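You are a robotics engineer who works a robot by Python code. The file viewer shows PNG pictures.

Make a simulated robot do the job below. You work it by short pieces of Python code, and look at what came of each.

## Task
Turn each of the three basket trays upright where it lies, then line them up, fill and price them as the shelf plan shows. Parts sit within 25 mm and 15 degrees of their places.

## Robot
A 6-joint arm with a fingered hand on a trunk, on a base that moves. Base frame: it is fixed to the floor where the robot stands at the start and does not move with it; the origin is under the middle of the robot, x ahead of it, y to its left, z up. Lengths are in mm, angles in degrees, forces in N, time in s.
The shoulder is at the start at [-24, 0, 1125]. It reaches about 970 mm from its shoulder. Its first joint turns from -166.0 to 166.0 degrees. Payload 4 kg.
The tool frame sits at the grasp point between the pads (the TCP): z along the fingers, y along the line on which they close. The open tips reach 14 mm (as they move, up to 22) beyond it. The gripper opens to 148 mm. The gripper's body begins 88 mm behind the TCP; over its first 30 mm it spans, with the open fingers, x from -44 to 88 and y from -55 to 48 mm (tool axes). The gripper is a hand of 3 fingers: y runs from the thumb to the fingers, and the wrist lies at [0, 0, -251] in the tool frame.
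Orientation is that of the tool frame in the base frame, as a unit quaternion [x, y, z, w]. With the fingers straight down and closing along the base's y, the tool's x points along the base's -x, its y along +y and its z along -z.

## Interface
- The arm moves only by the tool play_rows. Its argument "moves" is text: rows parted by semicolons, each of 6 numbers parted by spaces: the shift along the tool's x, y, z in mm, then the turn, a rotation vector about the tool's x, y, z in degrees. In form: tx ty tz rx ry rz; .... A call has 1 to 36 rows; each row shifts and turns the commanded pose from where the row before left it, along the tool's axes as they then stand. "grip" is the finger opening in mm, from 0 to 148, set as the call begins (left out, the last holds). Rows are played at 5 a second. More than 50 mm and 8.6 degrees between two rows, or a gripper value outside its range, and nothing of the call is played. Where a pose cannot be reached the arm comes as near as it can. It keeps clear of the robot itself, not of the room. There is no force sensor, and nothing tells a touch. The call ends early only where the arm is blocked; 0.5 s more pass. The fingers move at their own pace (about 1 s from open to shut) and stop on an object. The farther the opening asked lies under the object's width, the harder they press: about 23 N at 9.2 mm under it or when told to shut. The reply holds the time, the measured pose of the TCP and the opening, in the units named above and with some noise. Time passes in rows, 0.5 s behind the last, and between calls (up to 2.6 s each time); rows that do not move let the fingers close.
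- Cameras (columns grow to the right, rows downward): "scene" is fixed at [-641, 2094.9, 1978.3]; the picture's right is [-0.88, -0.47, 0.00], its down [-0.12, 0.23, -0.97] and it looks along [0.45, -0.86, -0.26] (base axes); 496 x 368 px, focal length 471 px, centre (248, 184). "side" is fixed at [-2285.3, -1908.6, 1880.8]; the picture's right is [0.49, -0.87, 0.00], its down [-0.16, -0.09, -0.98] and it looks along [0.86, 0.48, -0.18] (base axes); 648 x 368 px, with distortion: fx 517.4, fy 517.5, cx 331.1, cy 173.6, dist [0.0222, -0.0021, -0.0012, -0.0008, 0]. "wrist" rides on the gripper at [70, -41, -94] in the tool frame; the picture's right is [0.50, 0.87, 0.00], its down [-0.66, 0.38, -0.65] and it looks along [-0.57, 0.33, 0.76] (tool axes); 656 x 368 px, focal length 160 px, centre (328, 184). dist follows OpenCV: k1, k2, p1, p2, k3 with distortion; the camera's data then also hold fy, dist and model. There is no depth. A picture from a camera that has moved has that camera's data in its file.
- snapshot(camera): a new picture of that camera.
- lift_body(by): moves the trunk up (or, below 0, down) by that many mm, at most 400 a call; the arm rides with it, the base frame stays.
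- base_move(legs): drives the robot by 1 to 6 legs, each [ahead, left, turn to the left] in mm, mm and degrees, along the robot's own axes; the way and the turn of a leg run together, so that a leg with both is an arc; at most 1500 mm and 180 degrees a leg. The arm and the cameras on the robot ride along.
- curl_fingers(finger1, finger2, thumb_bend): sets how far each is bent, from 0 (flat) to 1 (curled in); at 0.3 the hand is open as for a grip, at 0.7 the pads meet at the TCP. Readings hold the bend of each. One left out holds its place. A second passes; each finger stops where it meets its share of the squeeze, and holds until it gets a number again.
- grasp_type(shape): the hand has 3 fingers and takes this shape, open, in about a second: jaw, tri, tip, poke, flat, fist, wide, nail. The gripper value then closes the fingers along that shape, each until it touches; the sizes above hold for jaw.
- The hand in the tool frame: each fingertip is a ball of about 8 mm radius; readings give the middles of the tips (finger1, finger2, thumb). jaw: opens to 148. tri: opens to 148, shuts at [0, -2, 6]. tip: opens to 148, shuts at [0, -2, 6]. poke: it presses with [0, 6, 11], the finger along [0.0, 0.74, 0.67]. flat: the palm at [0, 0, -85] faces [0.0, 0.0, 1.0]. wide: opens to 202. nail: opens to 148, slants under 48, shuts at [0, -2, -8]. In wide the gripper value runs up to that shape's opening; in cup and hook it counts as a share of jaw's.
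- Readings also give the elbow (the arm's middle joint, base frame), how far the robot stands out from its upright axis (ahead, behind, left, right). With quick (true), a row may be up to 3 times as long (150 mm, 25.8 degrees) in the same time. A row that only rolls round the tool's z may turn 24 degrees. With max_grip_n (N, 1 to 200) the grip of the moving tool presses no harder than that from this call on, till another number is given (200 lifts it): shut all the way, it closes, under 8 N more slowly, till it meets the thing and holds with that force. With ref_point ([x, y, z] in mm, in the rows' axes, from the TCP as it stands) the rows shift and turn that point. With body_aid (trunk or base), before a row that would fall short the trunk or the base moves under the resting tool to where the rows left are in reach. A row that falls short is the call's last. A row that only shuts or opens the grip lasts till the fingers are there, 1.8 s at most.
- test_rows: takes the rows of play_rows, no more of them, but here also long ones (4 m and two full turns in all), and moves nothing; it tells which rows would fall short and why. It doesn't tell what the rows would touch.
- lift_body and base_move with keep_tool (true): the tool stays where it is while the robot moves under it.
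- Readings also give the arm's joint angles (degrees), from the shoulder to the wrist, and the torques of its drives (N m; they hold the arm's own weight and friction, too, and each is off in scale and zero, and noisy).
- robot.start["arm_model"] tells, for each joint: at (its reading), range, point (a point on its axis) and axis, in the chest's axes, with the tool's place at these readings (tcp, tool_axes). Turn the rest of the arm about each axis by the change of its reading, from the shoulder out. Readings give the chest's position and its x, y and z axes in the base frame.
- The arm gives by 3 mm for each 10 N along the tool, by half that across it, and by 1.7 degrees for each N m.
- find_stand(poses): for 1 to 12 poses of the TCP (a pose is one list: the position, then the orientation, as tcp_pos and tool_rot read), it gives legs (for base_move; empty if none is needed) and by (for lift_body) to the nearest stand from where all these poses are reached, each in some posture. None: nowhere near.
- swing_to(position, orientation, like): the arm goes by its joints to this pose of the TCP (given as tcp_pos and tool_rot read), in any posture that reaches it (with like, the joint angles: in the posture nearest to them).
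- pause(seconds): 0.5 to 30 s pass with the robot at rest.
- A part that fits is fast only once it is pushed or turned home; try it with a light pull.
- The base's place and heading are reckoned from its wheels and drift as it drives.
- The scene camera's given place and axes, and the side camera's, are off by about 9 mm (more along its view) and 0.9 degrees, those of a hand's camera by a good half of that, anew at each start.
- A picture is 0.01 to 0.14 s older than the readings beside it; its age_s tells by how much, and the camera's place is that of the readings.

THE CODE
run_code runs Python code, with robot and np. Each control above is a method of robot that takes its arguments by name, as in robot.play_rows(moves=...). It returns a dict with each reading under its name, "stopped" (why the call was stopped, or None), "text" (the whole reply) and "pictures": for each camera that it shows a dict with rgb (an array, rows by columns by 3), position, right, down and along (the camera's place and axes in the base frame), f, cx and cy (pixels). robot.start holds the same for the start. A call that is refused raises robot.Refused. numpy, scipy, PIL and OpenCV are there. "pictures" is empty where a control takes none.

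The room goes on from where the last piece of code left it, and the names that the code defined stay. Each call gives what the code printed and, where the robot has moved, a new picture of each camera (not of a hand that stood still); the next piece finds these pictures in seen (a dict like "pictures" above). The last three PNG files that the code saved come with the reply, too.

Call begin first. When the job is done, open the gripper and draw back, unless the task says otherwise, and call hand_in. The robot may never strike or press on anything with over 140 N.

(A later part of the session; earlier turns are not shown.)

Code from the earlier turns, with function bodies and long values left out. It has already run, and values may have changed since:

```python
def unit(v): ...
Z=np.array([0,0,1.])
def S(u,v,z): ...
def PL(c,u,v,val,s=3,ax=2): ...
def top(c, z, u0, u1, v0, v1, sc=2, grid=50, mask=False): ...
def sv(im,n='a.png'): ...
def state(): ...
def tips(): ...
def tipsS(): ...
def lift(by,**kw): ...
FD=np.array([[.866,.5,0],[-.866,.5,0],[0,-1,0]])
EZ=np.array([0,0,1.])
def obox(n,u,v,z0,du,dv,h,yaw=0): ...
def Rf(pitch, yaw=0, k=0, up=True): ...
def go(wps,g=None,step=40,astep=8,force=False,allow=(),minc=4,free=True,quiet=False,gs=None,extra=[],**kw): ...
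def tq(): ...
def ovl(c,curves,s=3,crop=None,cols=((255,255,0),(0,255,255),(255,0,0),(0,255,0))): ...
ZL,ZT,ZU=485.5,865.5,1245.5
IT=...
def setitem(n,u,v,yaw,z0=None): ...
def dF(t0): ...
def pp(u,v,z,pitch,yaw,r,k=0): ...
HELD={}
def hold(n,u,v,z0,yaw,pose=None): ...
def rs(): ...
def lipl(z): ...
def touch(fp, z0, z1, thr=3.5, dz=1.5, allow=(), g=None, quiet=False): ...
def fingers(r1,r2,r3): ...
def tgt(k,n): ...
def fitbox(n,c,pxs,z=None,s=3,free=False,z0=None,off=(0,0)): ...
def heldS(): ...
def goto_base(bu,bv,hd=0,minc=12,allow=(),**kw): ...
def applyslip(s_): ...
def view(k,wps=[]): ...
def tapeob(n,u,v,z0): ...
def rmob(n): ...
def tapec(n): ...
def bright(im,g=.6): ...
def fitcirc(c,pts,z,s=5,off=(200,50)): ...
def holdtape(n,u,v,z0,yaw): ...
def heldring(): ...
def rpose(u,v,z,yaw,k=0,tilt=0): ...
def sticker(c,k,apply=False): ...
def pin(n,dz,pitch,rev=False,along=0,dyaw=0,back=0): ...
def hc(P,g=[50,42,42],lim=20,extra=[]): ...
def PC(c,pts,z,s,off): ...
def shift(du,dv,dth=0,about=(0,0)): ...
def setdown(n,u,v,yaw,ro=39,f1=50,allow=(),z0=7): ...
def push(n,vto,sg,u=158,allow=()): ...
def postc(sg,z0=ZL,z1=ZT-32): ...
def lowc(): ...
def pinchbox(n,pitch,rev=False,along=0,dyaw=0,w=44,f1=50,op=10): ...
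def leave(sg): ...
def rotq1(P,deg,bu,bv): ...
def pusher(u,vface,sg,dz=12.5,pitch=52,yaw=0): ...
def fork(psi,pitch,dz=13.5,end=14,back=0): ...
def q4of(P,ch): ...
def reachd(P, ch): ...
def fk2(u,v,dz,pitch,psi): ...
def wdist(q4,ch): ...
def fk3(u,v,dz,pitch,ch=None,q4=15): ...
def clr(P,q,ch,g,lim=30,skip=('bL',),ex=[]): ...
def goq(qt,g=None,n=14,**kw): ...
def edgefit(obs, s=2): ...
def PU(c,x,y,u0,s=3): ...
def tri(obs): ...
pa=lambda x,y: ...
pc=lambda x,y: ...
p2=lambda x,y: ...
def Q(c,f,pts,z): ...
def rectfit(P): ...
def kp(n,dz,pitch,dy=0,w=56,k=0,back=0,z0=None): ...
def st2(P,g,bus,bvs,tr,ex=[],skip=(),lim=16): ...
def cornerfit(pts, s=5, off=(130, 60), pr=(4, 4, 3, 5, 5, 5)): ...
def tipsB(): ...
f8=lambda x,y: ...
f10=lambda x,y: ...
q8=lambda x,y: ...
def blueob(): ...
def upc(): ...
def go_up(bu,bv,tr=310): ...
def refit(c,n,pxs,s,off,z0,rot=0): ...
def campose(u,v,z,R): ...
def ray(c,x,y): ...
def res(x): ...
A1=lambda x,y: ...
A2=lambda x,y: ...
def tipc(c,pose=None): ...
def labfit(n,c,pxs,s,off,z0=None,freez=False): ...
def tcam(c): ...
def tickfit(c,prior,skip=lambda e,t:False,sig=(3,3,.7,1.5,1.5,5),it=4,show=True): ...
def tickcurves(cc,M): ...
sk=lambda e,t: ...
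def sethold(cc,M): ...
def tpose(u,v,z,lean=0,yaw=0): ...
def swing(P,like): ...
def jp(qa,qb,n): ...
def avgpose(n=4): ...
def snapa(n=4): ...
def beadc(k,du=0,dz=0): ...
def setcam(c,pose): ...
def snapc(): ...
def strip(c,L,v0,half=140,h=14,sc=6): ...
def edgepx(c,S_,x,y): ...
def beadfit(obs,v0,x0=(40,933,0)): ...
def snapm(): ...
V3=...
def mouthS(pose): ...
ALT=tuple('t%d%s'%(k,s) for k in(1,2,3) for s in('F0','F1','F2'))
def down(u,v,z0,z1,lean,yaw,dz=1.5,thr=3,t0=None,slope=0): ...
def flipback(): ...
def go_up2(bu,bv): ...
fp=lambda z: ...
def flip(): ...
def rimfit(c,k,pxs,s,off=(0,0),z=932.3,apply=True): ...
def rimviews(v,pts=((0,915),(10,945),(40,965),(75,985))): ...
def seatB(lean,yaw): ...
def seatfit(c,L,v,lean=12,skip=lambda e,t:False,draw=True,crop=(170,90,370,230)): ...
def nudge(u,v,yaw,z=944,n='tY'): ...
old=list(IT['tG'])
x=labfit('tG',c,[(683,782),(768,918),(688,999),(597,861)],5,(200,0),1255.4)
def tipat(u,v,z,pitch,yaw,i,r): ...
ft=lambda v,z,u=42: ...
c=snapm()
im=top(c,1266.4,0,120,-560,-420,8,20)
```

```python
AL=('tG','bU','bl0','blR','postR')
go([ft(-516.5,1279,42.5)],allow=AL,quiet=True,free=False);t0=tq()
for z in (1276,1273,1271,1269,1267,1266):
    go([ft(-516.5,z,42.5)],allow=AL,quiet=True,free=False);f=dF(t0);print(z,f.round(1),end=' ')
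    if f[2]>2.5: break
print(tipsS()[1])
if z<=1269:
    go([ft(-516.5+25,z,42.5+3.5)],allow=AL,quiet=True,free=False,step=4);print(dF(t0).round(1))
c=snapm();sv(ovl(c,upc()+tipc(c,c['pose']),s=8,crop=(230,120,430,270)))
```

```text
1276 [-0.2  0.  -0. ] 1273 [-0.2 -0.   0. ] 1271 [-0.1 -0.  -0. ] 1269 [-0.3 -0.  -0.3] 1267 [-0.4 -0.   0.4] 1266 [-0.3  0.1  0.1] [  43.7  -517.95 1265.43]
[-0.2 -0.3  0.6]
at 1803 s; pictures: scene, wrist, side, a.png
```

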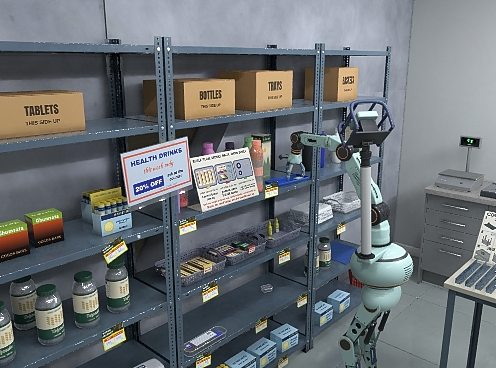

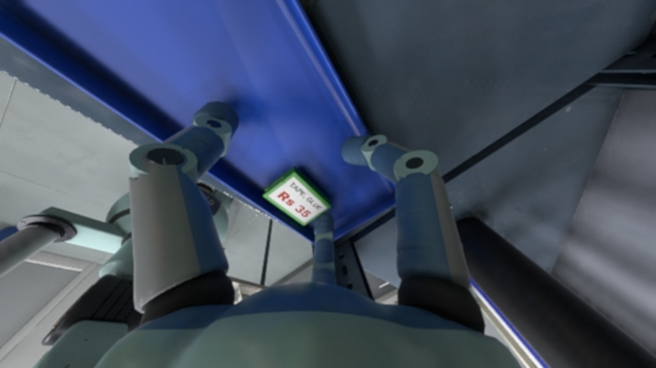

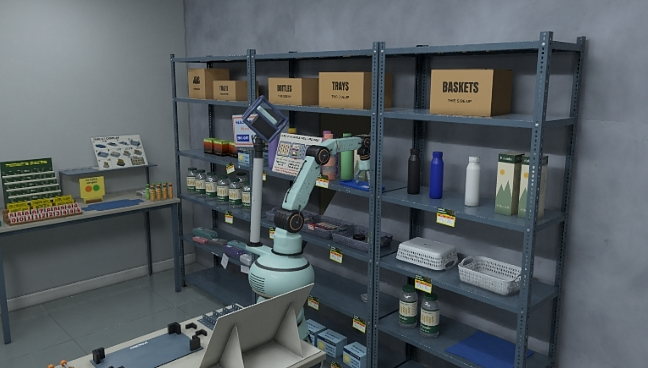

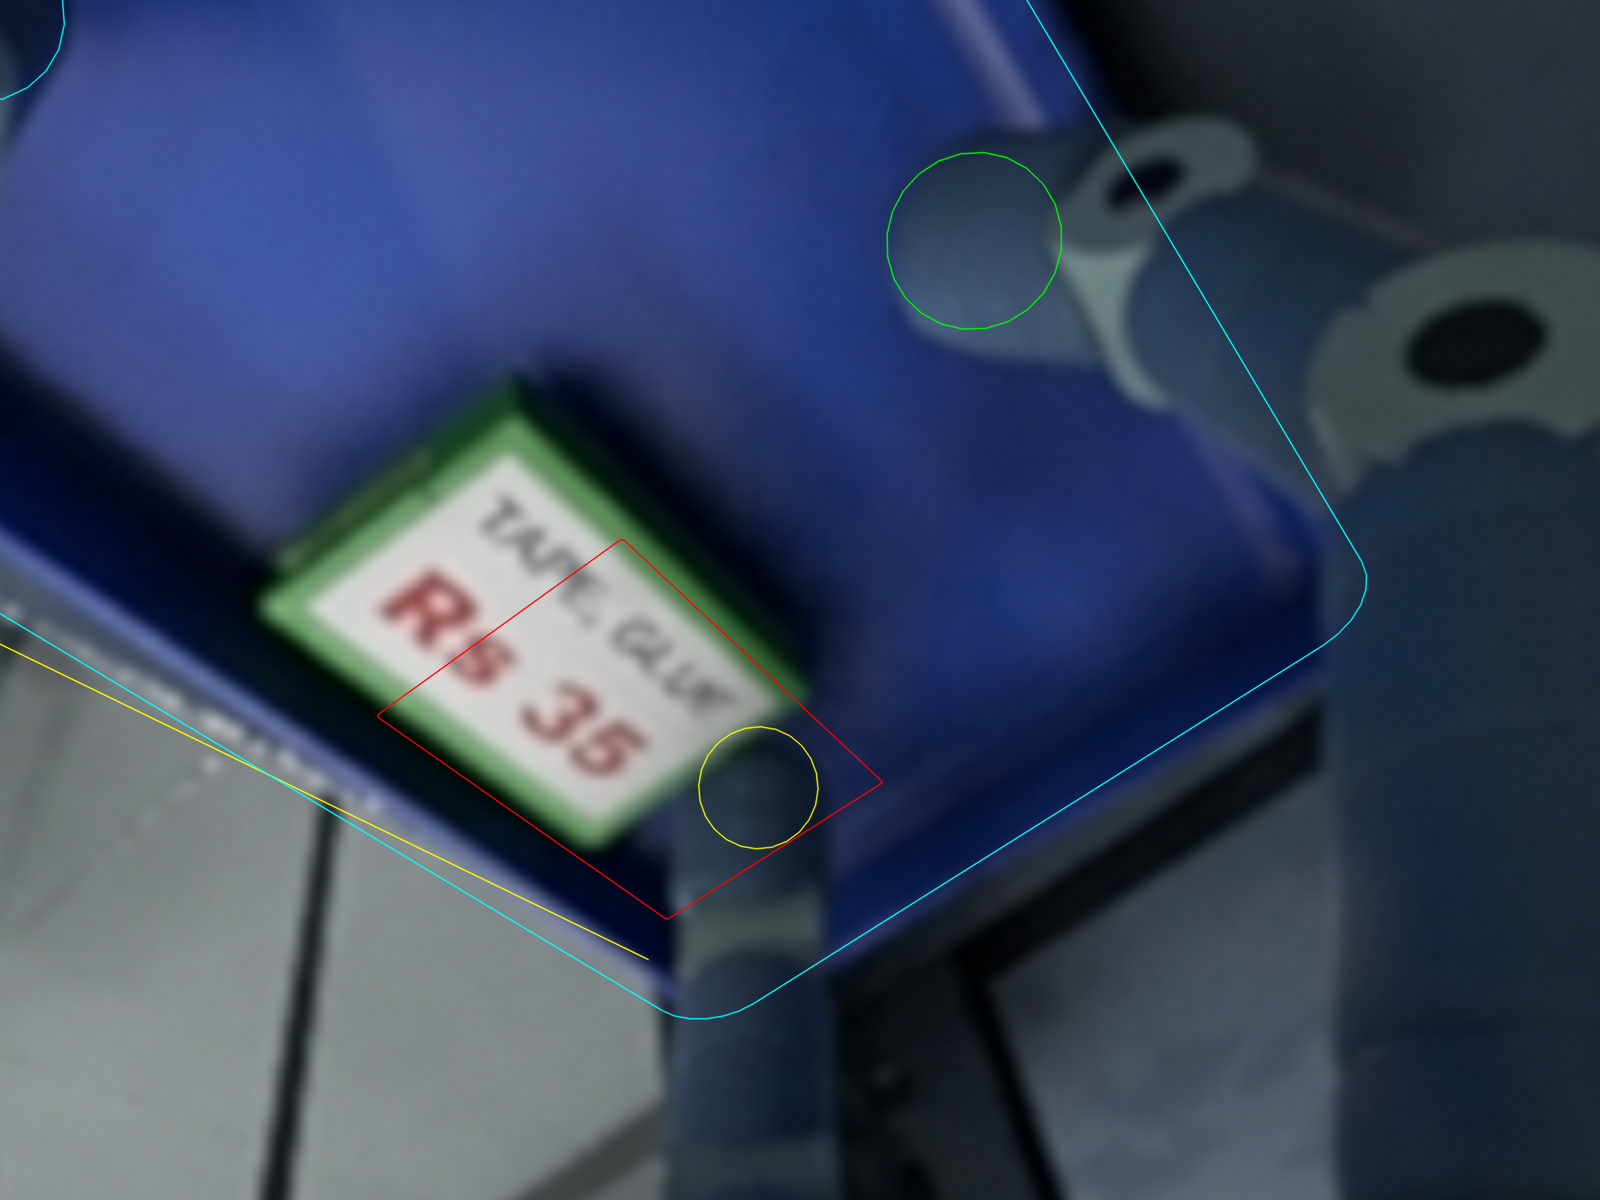

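```python
go([ft(-516.5+46,1266,42.5+7)],allow=AL,quiet=True,free=False,step=4);print(dF(t0).round(1))
go([ft(-516.5+42,1266,42.5+6.5)],allow=AL,quiet=True,free=False)
setitem('tG',50.5,-434,-7,1255.4)
go([ft(-516.5+42,1279,49)],allow=AL,quiet=True,step=7)
P=kp('tG',8.6,85,0,56,0,back=-10.5,z0=1255.4)
go([(P[0]+14*Z,P[1])],step=10,astep=4,allow=('tG',),gs=[25,68,68]);fingers(18,47,47)
c=snapm();sv(ovl(c,upc()+tipc(c,c['pose']),s=8,crop=(220,100,420,240)))
```

```text
[-0.2  0.1  0. ]
chk n=3 err 0.0 dq 3 q4 55..61 q5 -2..-0 q6 81..90 q7 63..71 {'bU': '17 tip3@2', 'b4': '16 fore@0', 'blF': '19 tip2@2', 'blB': '17 f1.2@2', 'bl0': '13 tip3@2', 'tG': '14 tip2@0'}
at 1808 s; pictures: scene, wrist, side, a.png
```

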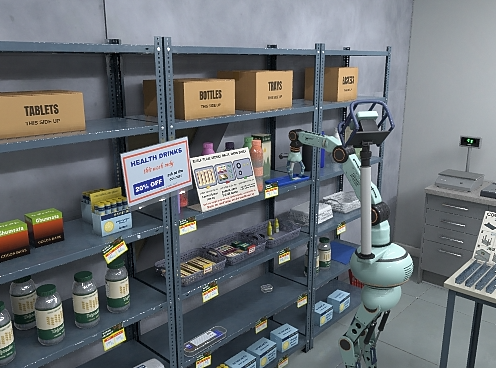

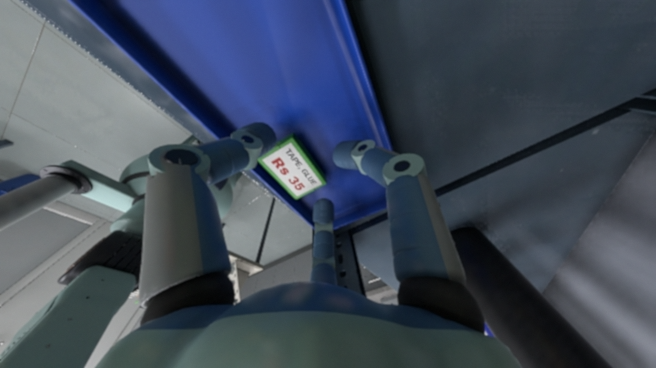

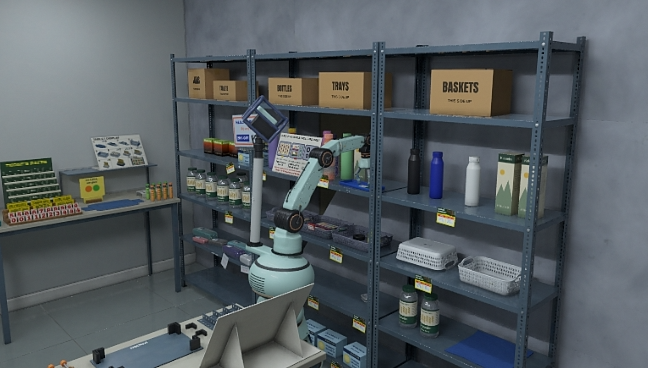

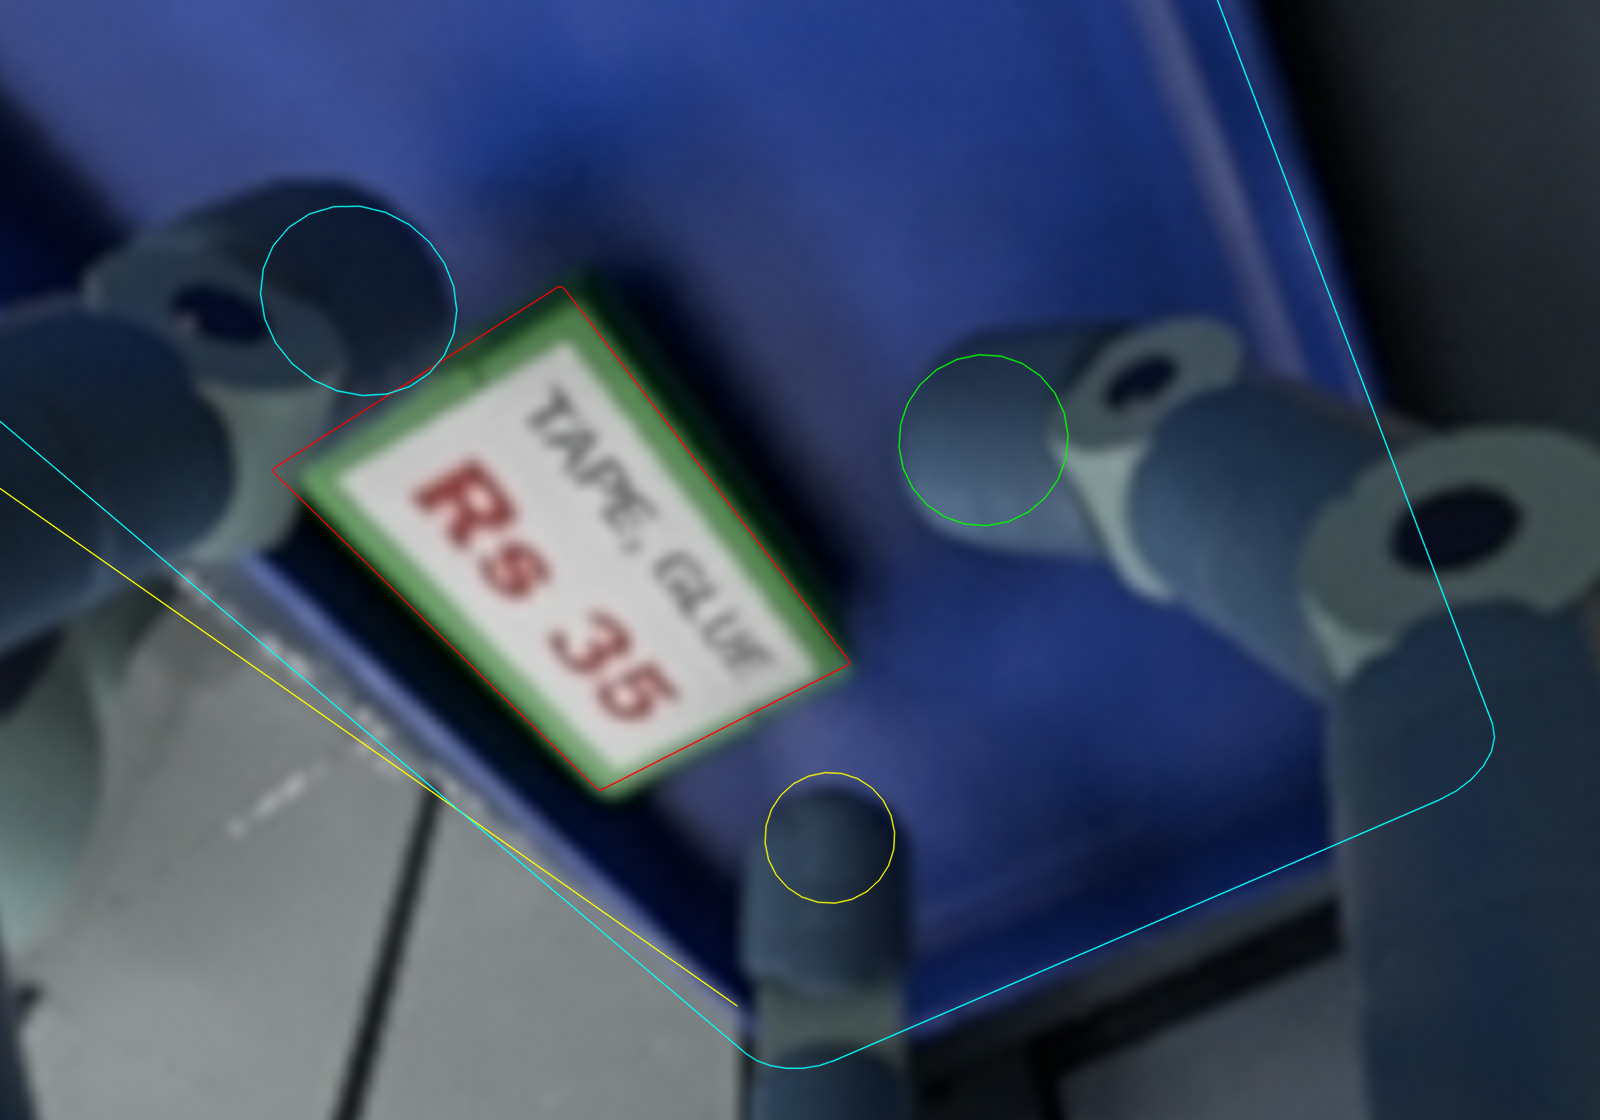

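```python
x=labfit('tG',c,[(565,343),(820,668),(618,768),(338,481)],8,(220,100),1255.4);setitem('tG',*x[:3],1255.4)
AL=('tG','bU','bl0')
fp=lambda z:kp('tG',z-1255.4,85,0,56,0,back=-11,z0=1255.4)
z=touch(fp,1268,1259,thr=2.5,dz=1,allow=AL);print(z,tipsS())
Pg=fp(z+1.7);go([Pg],allow=AL,quiet=True,free=False);t0=tq()
fingers(18,32.5,39);print(rs(),tipsS(),dF(t0).round(1))
cg=snapm();WCH=(.5,-1,.5)
hold('tG',*IT['tG'][:2],z+1.7-8.6,IT['tG'][2],pose=Pg);prior=(HELD['c'].copy(),HELD['M'].copy());pr2=(prior[0]+prior[1]@[1,-1,0],prior[1])
tickfit(cg,pr2,sk)
go([(Pg[0]+6*Z,Pg[1]),(Pg[0]+13*Z,Pg[1])],step=6,allow=AL,quiet=True,extra=HELD['ex'])
c=snapm();cc,M=tickfit(c,pr2,sk);print(rs(),((tips()-cc)@M).round(1))
sv(ovl(tcam(c),tickcurves(cc,M),s=8,crop=(220,100,420,240)))
```

```text
tG [  49.8 -435.6   -7.5 1255.4] res 0.26
touch [(1267.0, -0.6), (1266.0, -0.7), (1265.0, -0.5), (1264.0, 0.1), (1263.0, 0.0), (1262.0, 2.2), (1261.0, 4.1)]
1261.0 [[  97.34 -441.89 1265.58]
 [  51.14 -476.58 1262.24]
 [  62.14 -397.05 1262.01]]
[np.float64(17.813478043324384), np.float64(38.14144727196387), np.float64(38.50324661635691)] [[  98.25 -441.43 1264.98]
 [  59.   -470.93 1262.07]
 [  65.39 -404.22 1261.32]] [ 0.3  1.8 -0.6]
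fit [ 0.41 -0.8   0.34  0.3   2.83  1.16] rms px 0.1
fit [ 0.56 -1.    0.25  0.97  2.5   1.03] rms px 0.11
[np.float64(17.813478043324384), np.float64(39.078638666156216), np.float64(38.606346628501385)] [[ 46.1   1.7  13.4]
 [ 10.7 -33.1   9.4]
 [ 10.4  35.7   8.7]]
at 1817 s; pictures: scene, wrist, side, a.png
```

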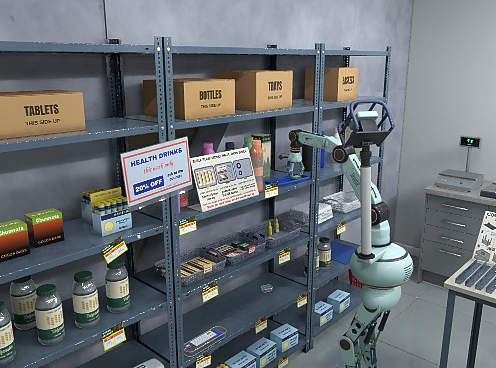

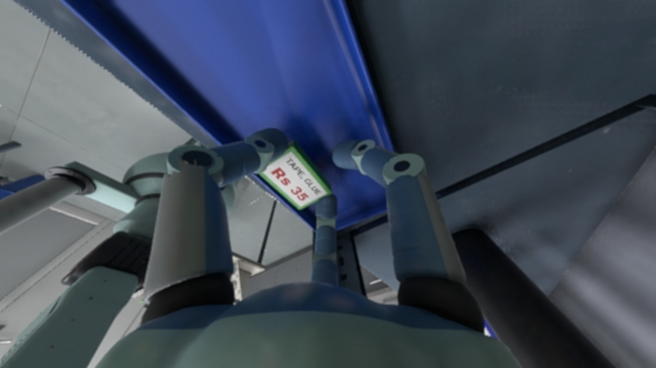

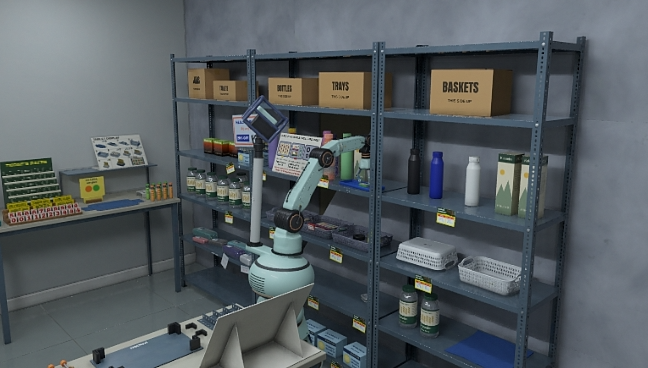

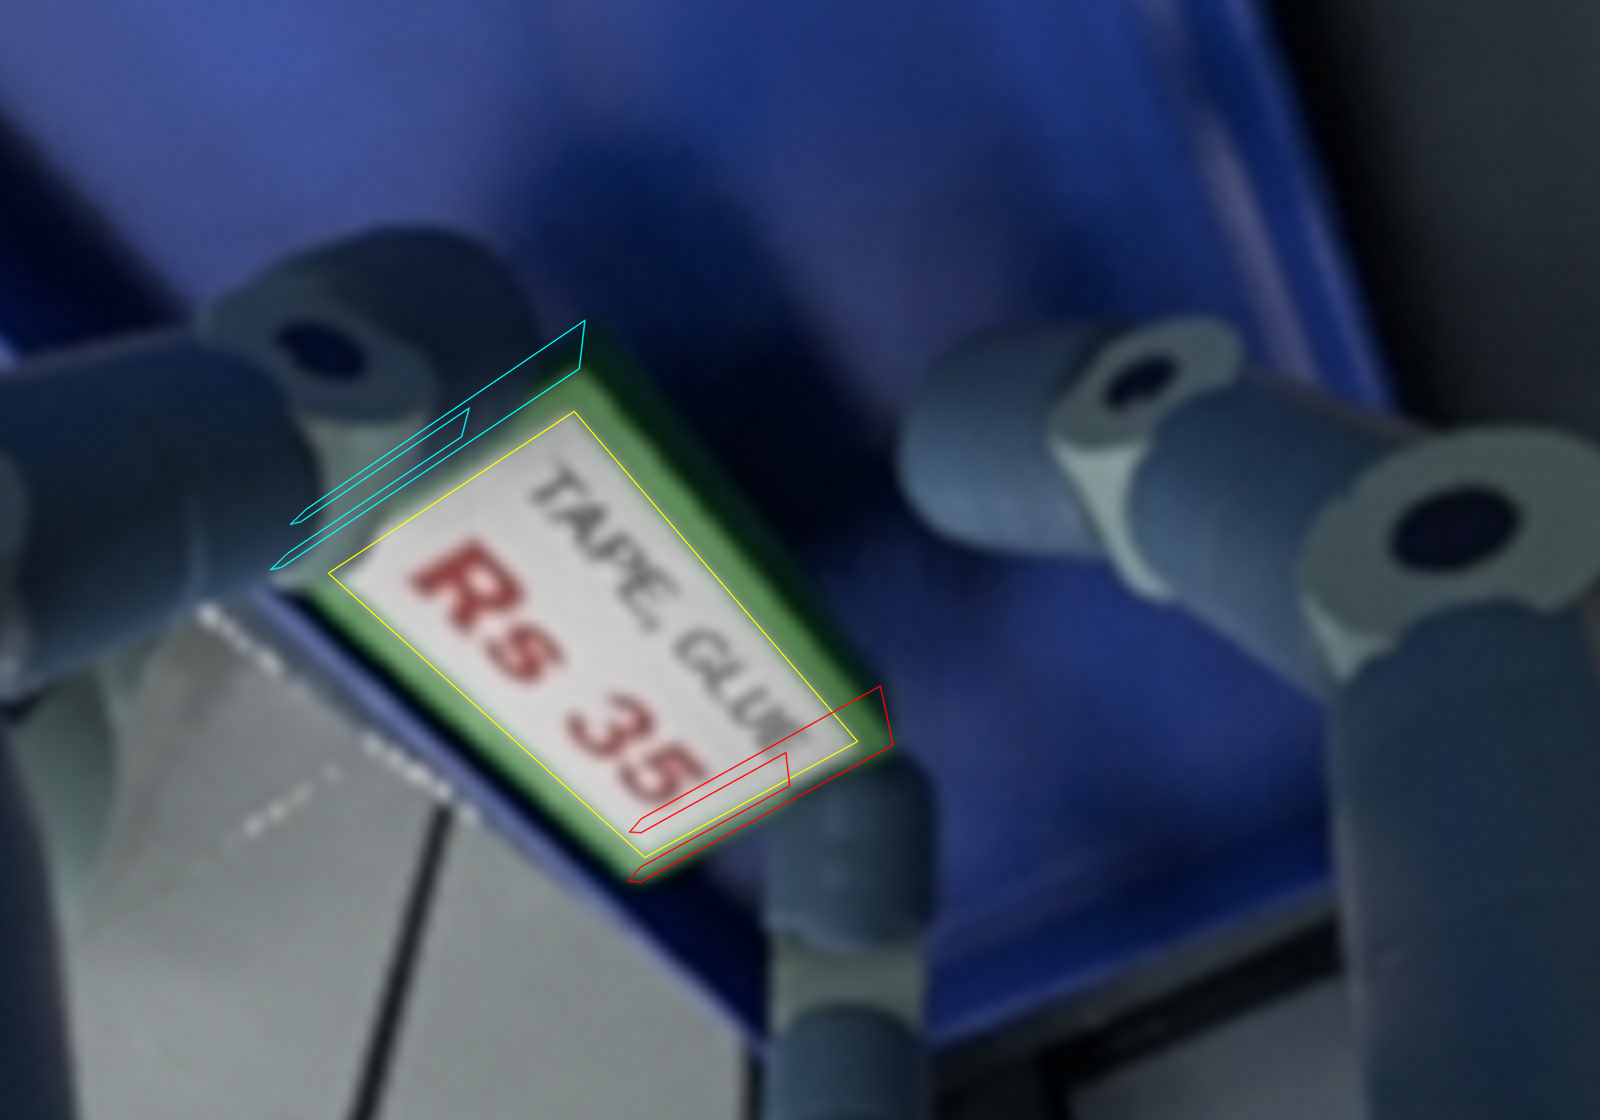

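```python
sethold(cc,M)
go([pp(50,-434,1289,76,-6,39),pp(15,-420,1310,60,-4,39),pp(-70,-400,1325,50,0,39)],extra=HELD['ex'],step=12,astep=4,allow=('tG',))
goto_base(-588,-400);goto_base(-595,-200);goto_base(-680,-200);r=lift(-312);print(r['stopped']);state()
flip()
go([tpose(-70,-330,975,5,0)],extra=HELD['ex'],step=25);state()
c=snapm();print(rs());cc,M=tickfit(c,(HELD['c'],HELD['M']),sk)
sv(ovl(c,[beadc(3),lipl(ZT),beadc(2)],s=2.8))
```

```text
chk n=16 err 0.0 dq 6 q4 55..112 q5 -1..0 q6 44..90 q7 60..63 {'bU': '19 held@0', 'b4': '11 j6@2', 'blF': '11 held@1', 'bl0': '15 held@0'}
base [-589.1  -396.15   -1.28]
base [-592.03 -194.5    -1.68]
base [-681.97 -199.34    0.22]
None
t 1831.1 tcpS [-241.07 -191.16 1029.9 ] z [0.64, 0.02, -0.77] y [0.4, -0.86, 0.31] gap 34.6 q [ -1.3 -28.8 111.2  -0.2  43.9  60.1] trunk 0.0
every row is in reach
t 1835.1 tcpS [ -61.1  -184.95 1034.9 ] z [0.98, 0.02, 0.2] y [-0.08, -0.87, 0.49] gap 34.6 q [ -1.5  -1.7 124.    0.1 -57.5  59.8] trunk 0.0
chk n=6 err 0.0 dq 4 q4 124..126 q5 -19..0 q6 -66..-58 q7 60..79 {}
t 1836.8 tcpS [ -87.81 -327.64 1017.9 ] z [0.97, -0.02, 0.23] y [-0.13, -0.87, 0.47] gap 34.4 q [ 21.    1.  126.4 -18.8 -66.9  78.4] trunk 0.0
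[np.float64(17.813478043324384), np.float64(39.078638666156216), np.float64(38.606346628501385)]
fit [ 0.22  0.03  0.23  0.12  0.62 -0.25] rms px 0.1
at 1837 s; pictures: scene, wrist, side, a.png
```

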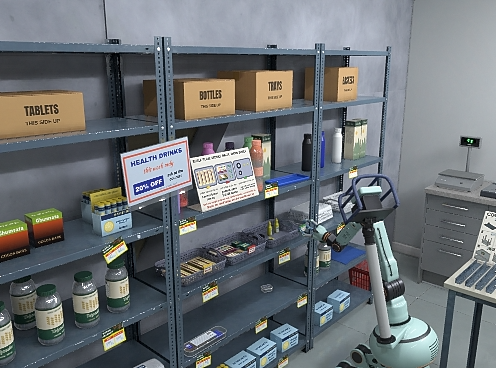

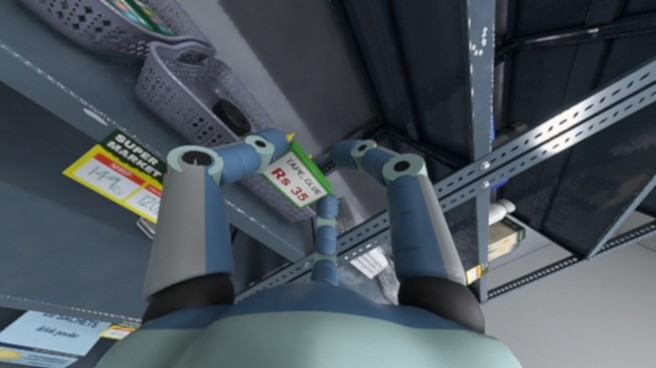

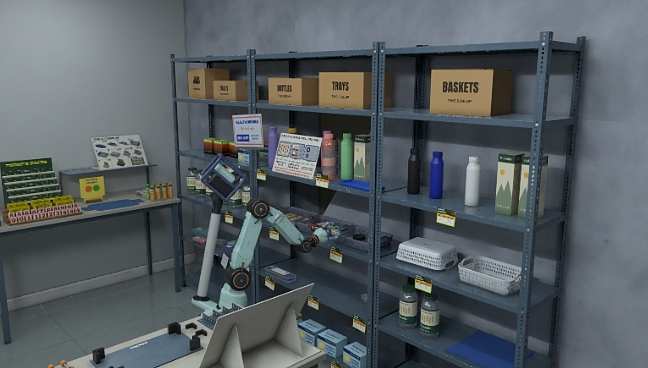

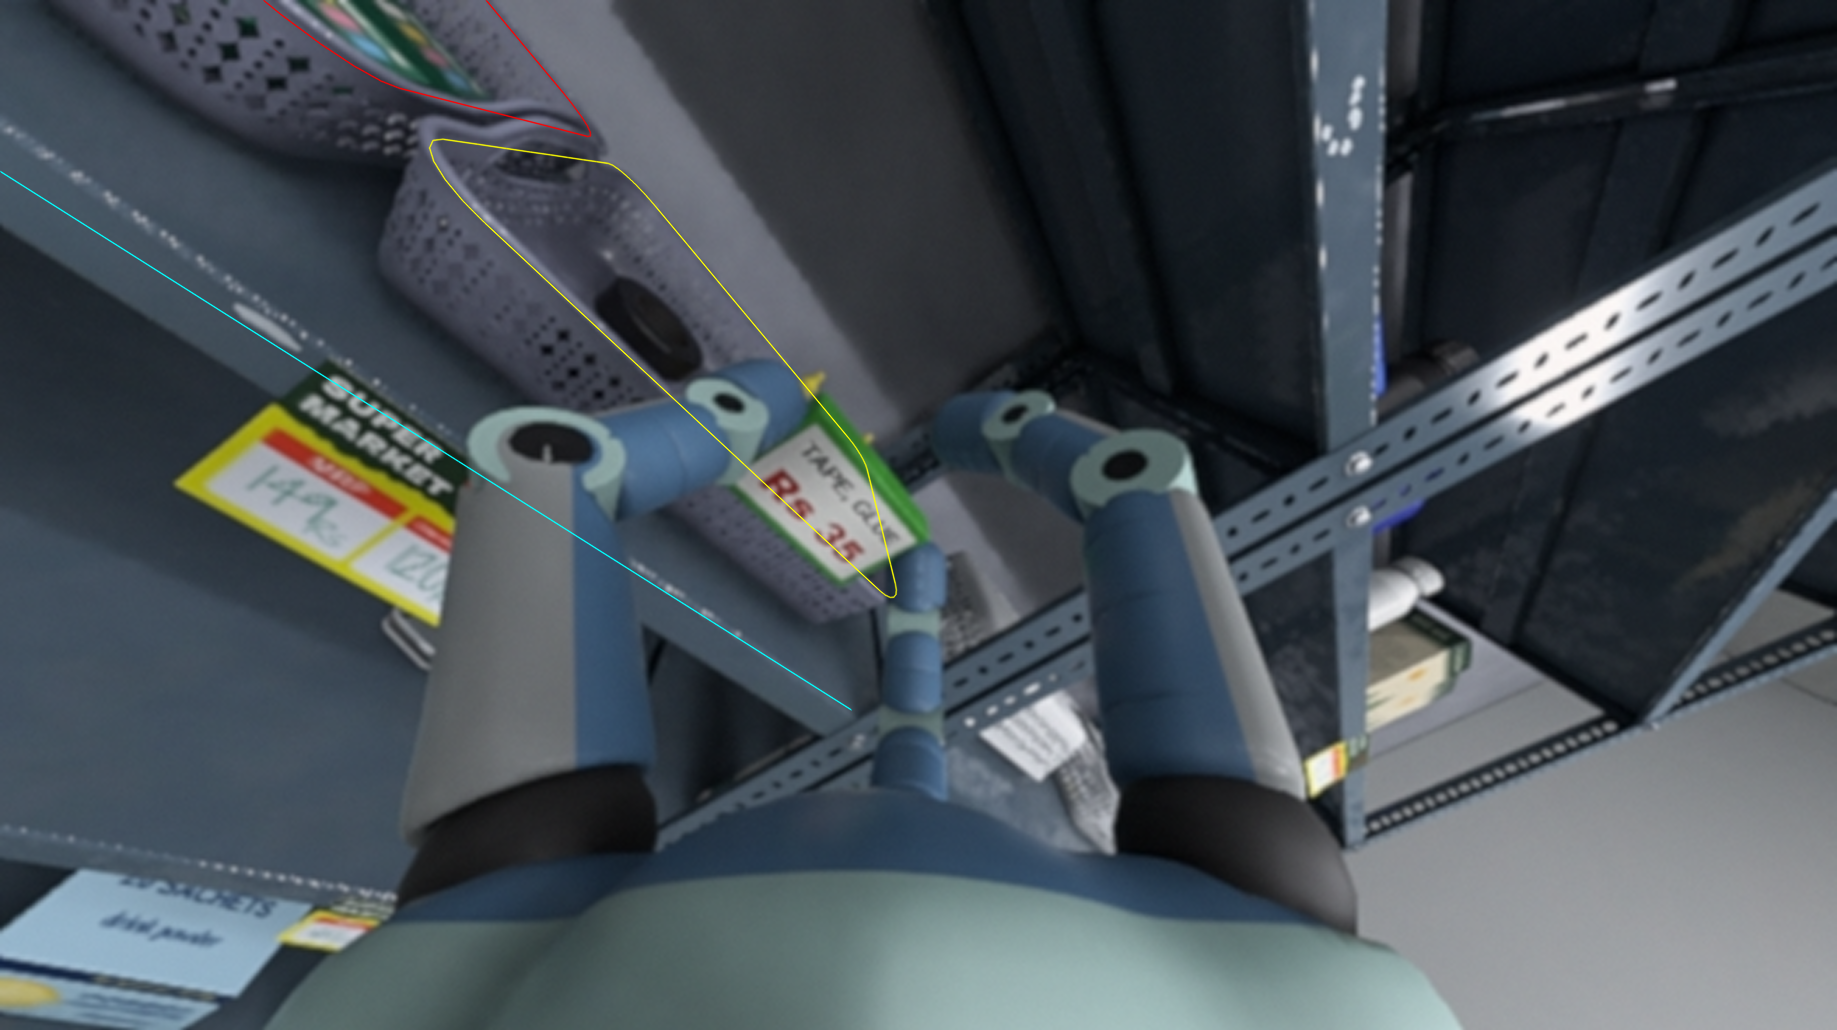

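```python
sethold(cc,M)
print(PL(c,427,124,932.3,s=2.8),PL(c,435,142,933.4,s=2.8))
go([tpose(-30,-330,950,5,0)],extra=HELD['ex'],step=20)
VW=rimviews(-330)
SS=[strip(c,(35,932,0),-330,half=160,sc=5) for c in VW];sv(np.vstack([np.pad(s[0],((0,4),(0,0),(0,0))) for s in SS]))
sv(ovl(VW[1],[beadc(3),beadc(2)],s=4,crop=(0,0,400,300)),'b.png')
```

```text
[  64.57 -173.46  932.3 ] [  54.76 -181.14  933.4 ]
chk n=3 err 0.0 dq 3 q4 120..126 q5 -19..-17 q6 -67..-67 q7 76..78 {}
at 1844 s; pictures: scene, wrist, side, a.png, b.png
```

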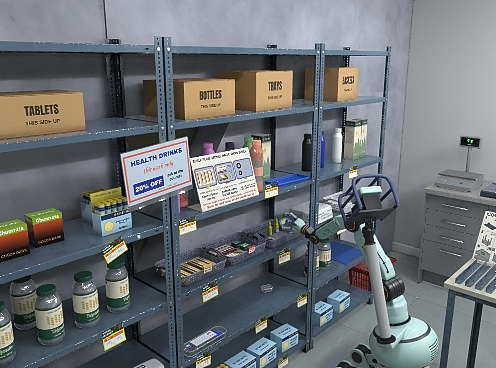

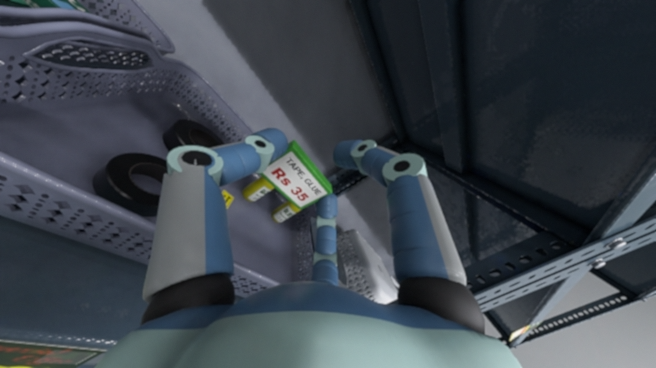

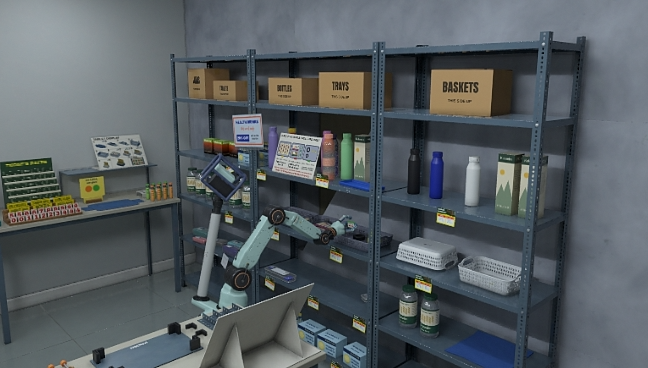

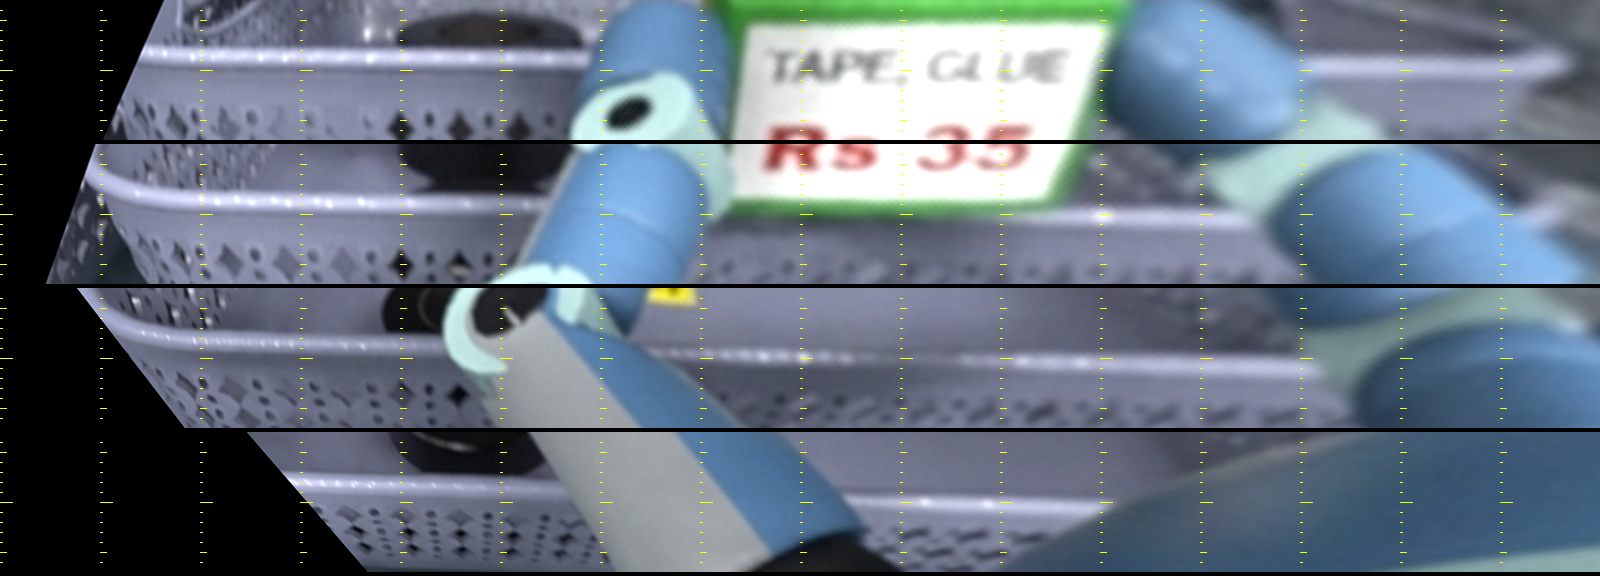

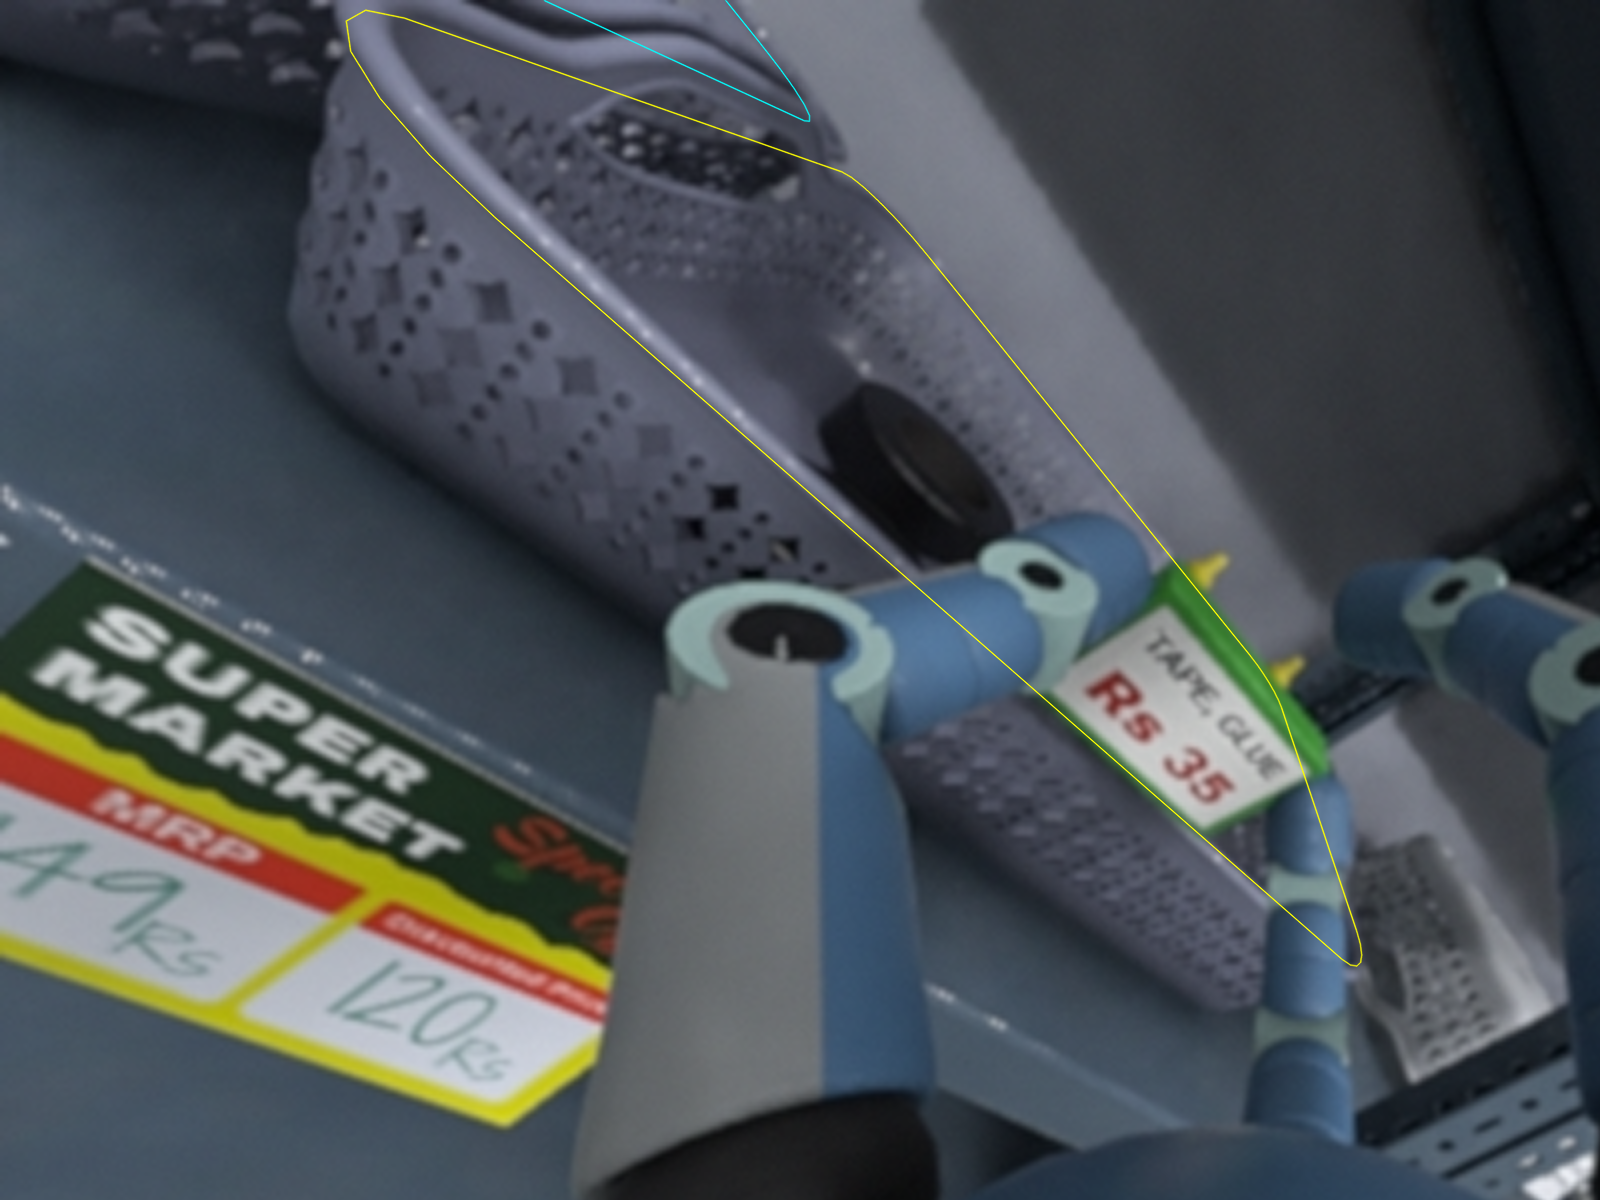

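```python
E_=[(0,250,45),(0,500,48),(0,1400,54),(1,300,48),(1,480,50),(1,1150,63),(2,400,47),(2,750,59),(2,1200,70),(3,450,42),(3,950,62)]
bx=beadfit([(VW[i],edgepx(VW[i],SS[i][1],x,y)) for i,x,y in E_],-330);L=tuple(bx)
ims=[strip(c,L,-330,half=160,sc=5)[0] for c in VW]+[strip(V3[0],(38.55,932,-.83),3.5,half=160,sc=5)[0],strip(V3[1],(38.55,932,-.83),3.5,half=160,sc=5)[0],strip(V3[2],(38.55,932,-.83),3.5,half=160,sc=5)[0]]
sv(np.vstack([np.pad(s,((0,4),(0,0),(0,0))) for s in ims]))
```

```text
bead [ 33.68 933.54  -2.53] res [ 0.3  0.3  1.1 -0.6 -0.3 -0.4 -0.3 -0.8 -0.5  0.9  0.5]
at 1844 s; pictures: a.png
```

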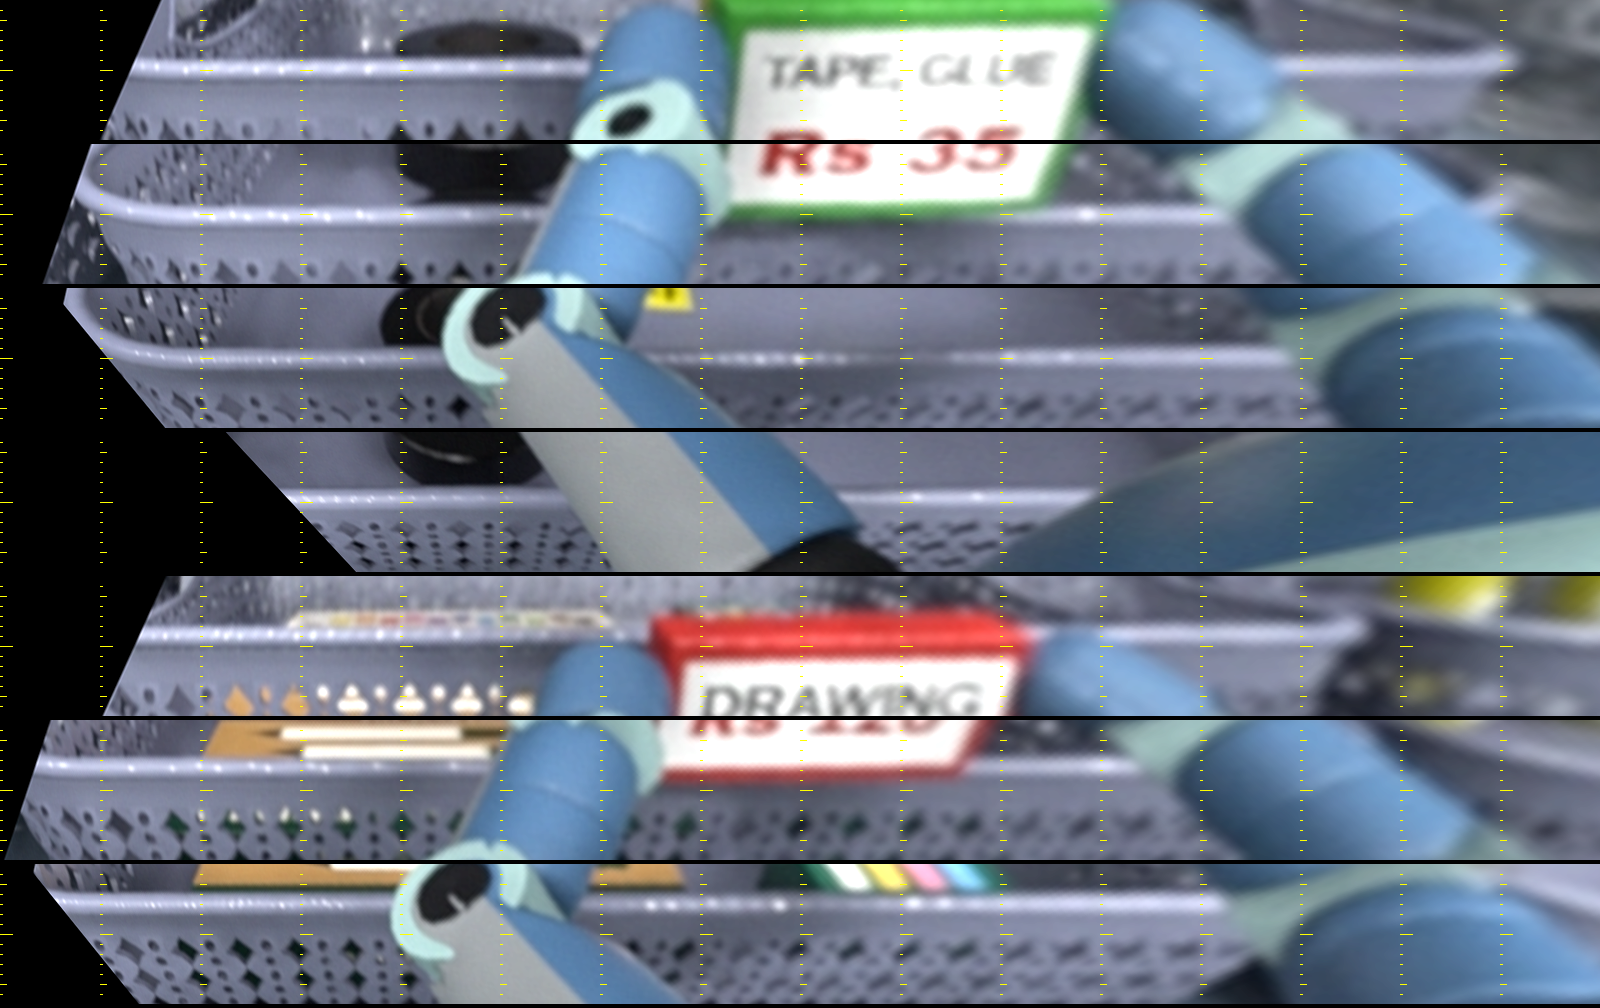

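```python
uu,vv,yy=33.5,-334,-2.4
go([tpose(uu,vv,960,5,yy),tpose(uu,vv,939,5,yy)],extra=HELD['ex'],step=12,quiet=True,free=False,allow=ALT)
go([tpose(uu,vv,938,5,yy)],extra=HELD['ex'],quiet=True,free=False,allow=ALT)
c0_=snapm();print(mouthS(c0_['pose']));tickfit(c0_,(HELD['c'],HELD['M']),sk)
z,t0=down(uu,vv,936,927,5,yy,dz=1,thr=2.2)
c=snapm();print(mouthS(c['pose']));tickfit(c,(HELD['c'],HELD['M']),sk)
sv(np.vstack([strip(x,L,-334,h=20)[0] for x in(c0_,c)]))
```

```text
(array([  34.6, -333.4,  937.5]), 'lean', np.float64(5.0), 'yaw', np.float64(-2.4), 'roll', np.float64(-0.0))
fit [ 0.12  0.01  0.14 -0.18 -0.02  0.11] rms px 0.1
936.0:[0.4, 0.1, 0.2] 935.0:[-0.3, 0.1, 0.2] 934.0:[0.0, 0.2, 0.2] 933.0:[0.4, 0.0, 0.2] 932.0:[-0.5, 0.2, 0.2] 931.0:[0.9, 0.1, 0.2] 930.0:[0.6, 0.1, 0.2] 929.0:[-0.6, 0.3, 0.0] 928.0:[-0.1, 0.2, 0.1] 927.0:[-0.4, -0.1, 0.1]
(array([  35.7, -334.4,  927.6]), 'lean', np.float64(5.1), 'yaw', np.float64(-2.4), 'roll', np.float64(-0.0))
fit [ 0.03  0.    0.1  -0.6  -0.12  0.49] rms px 0.1
at 1852 s; pictures: scene, wrist, side, a.png
```

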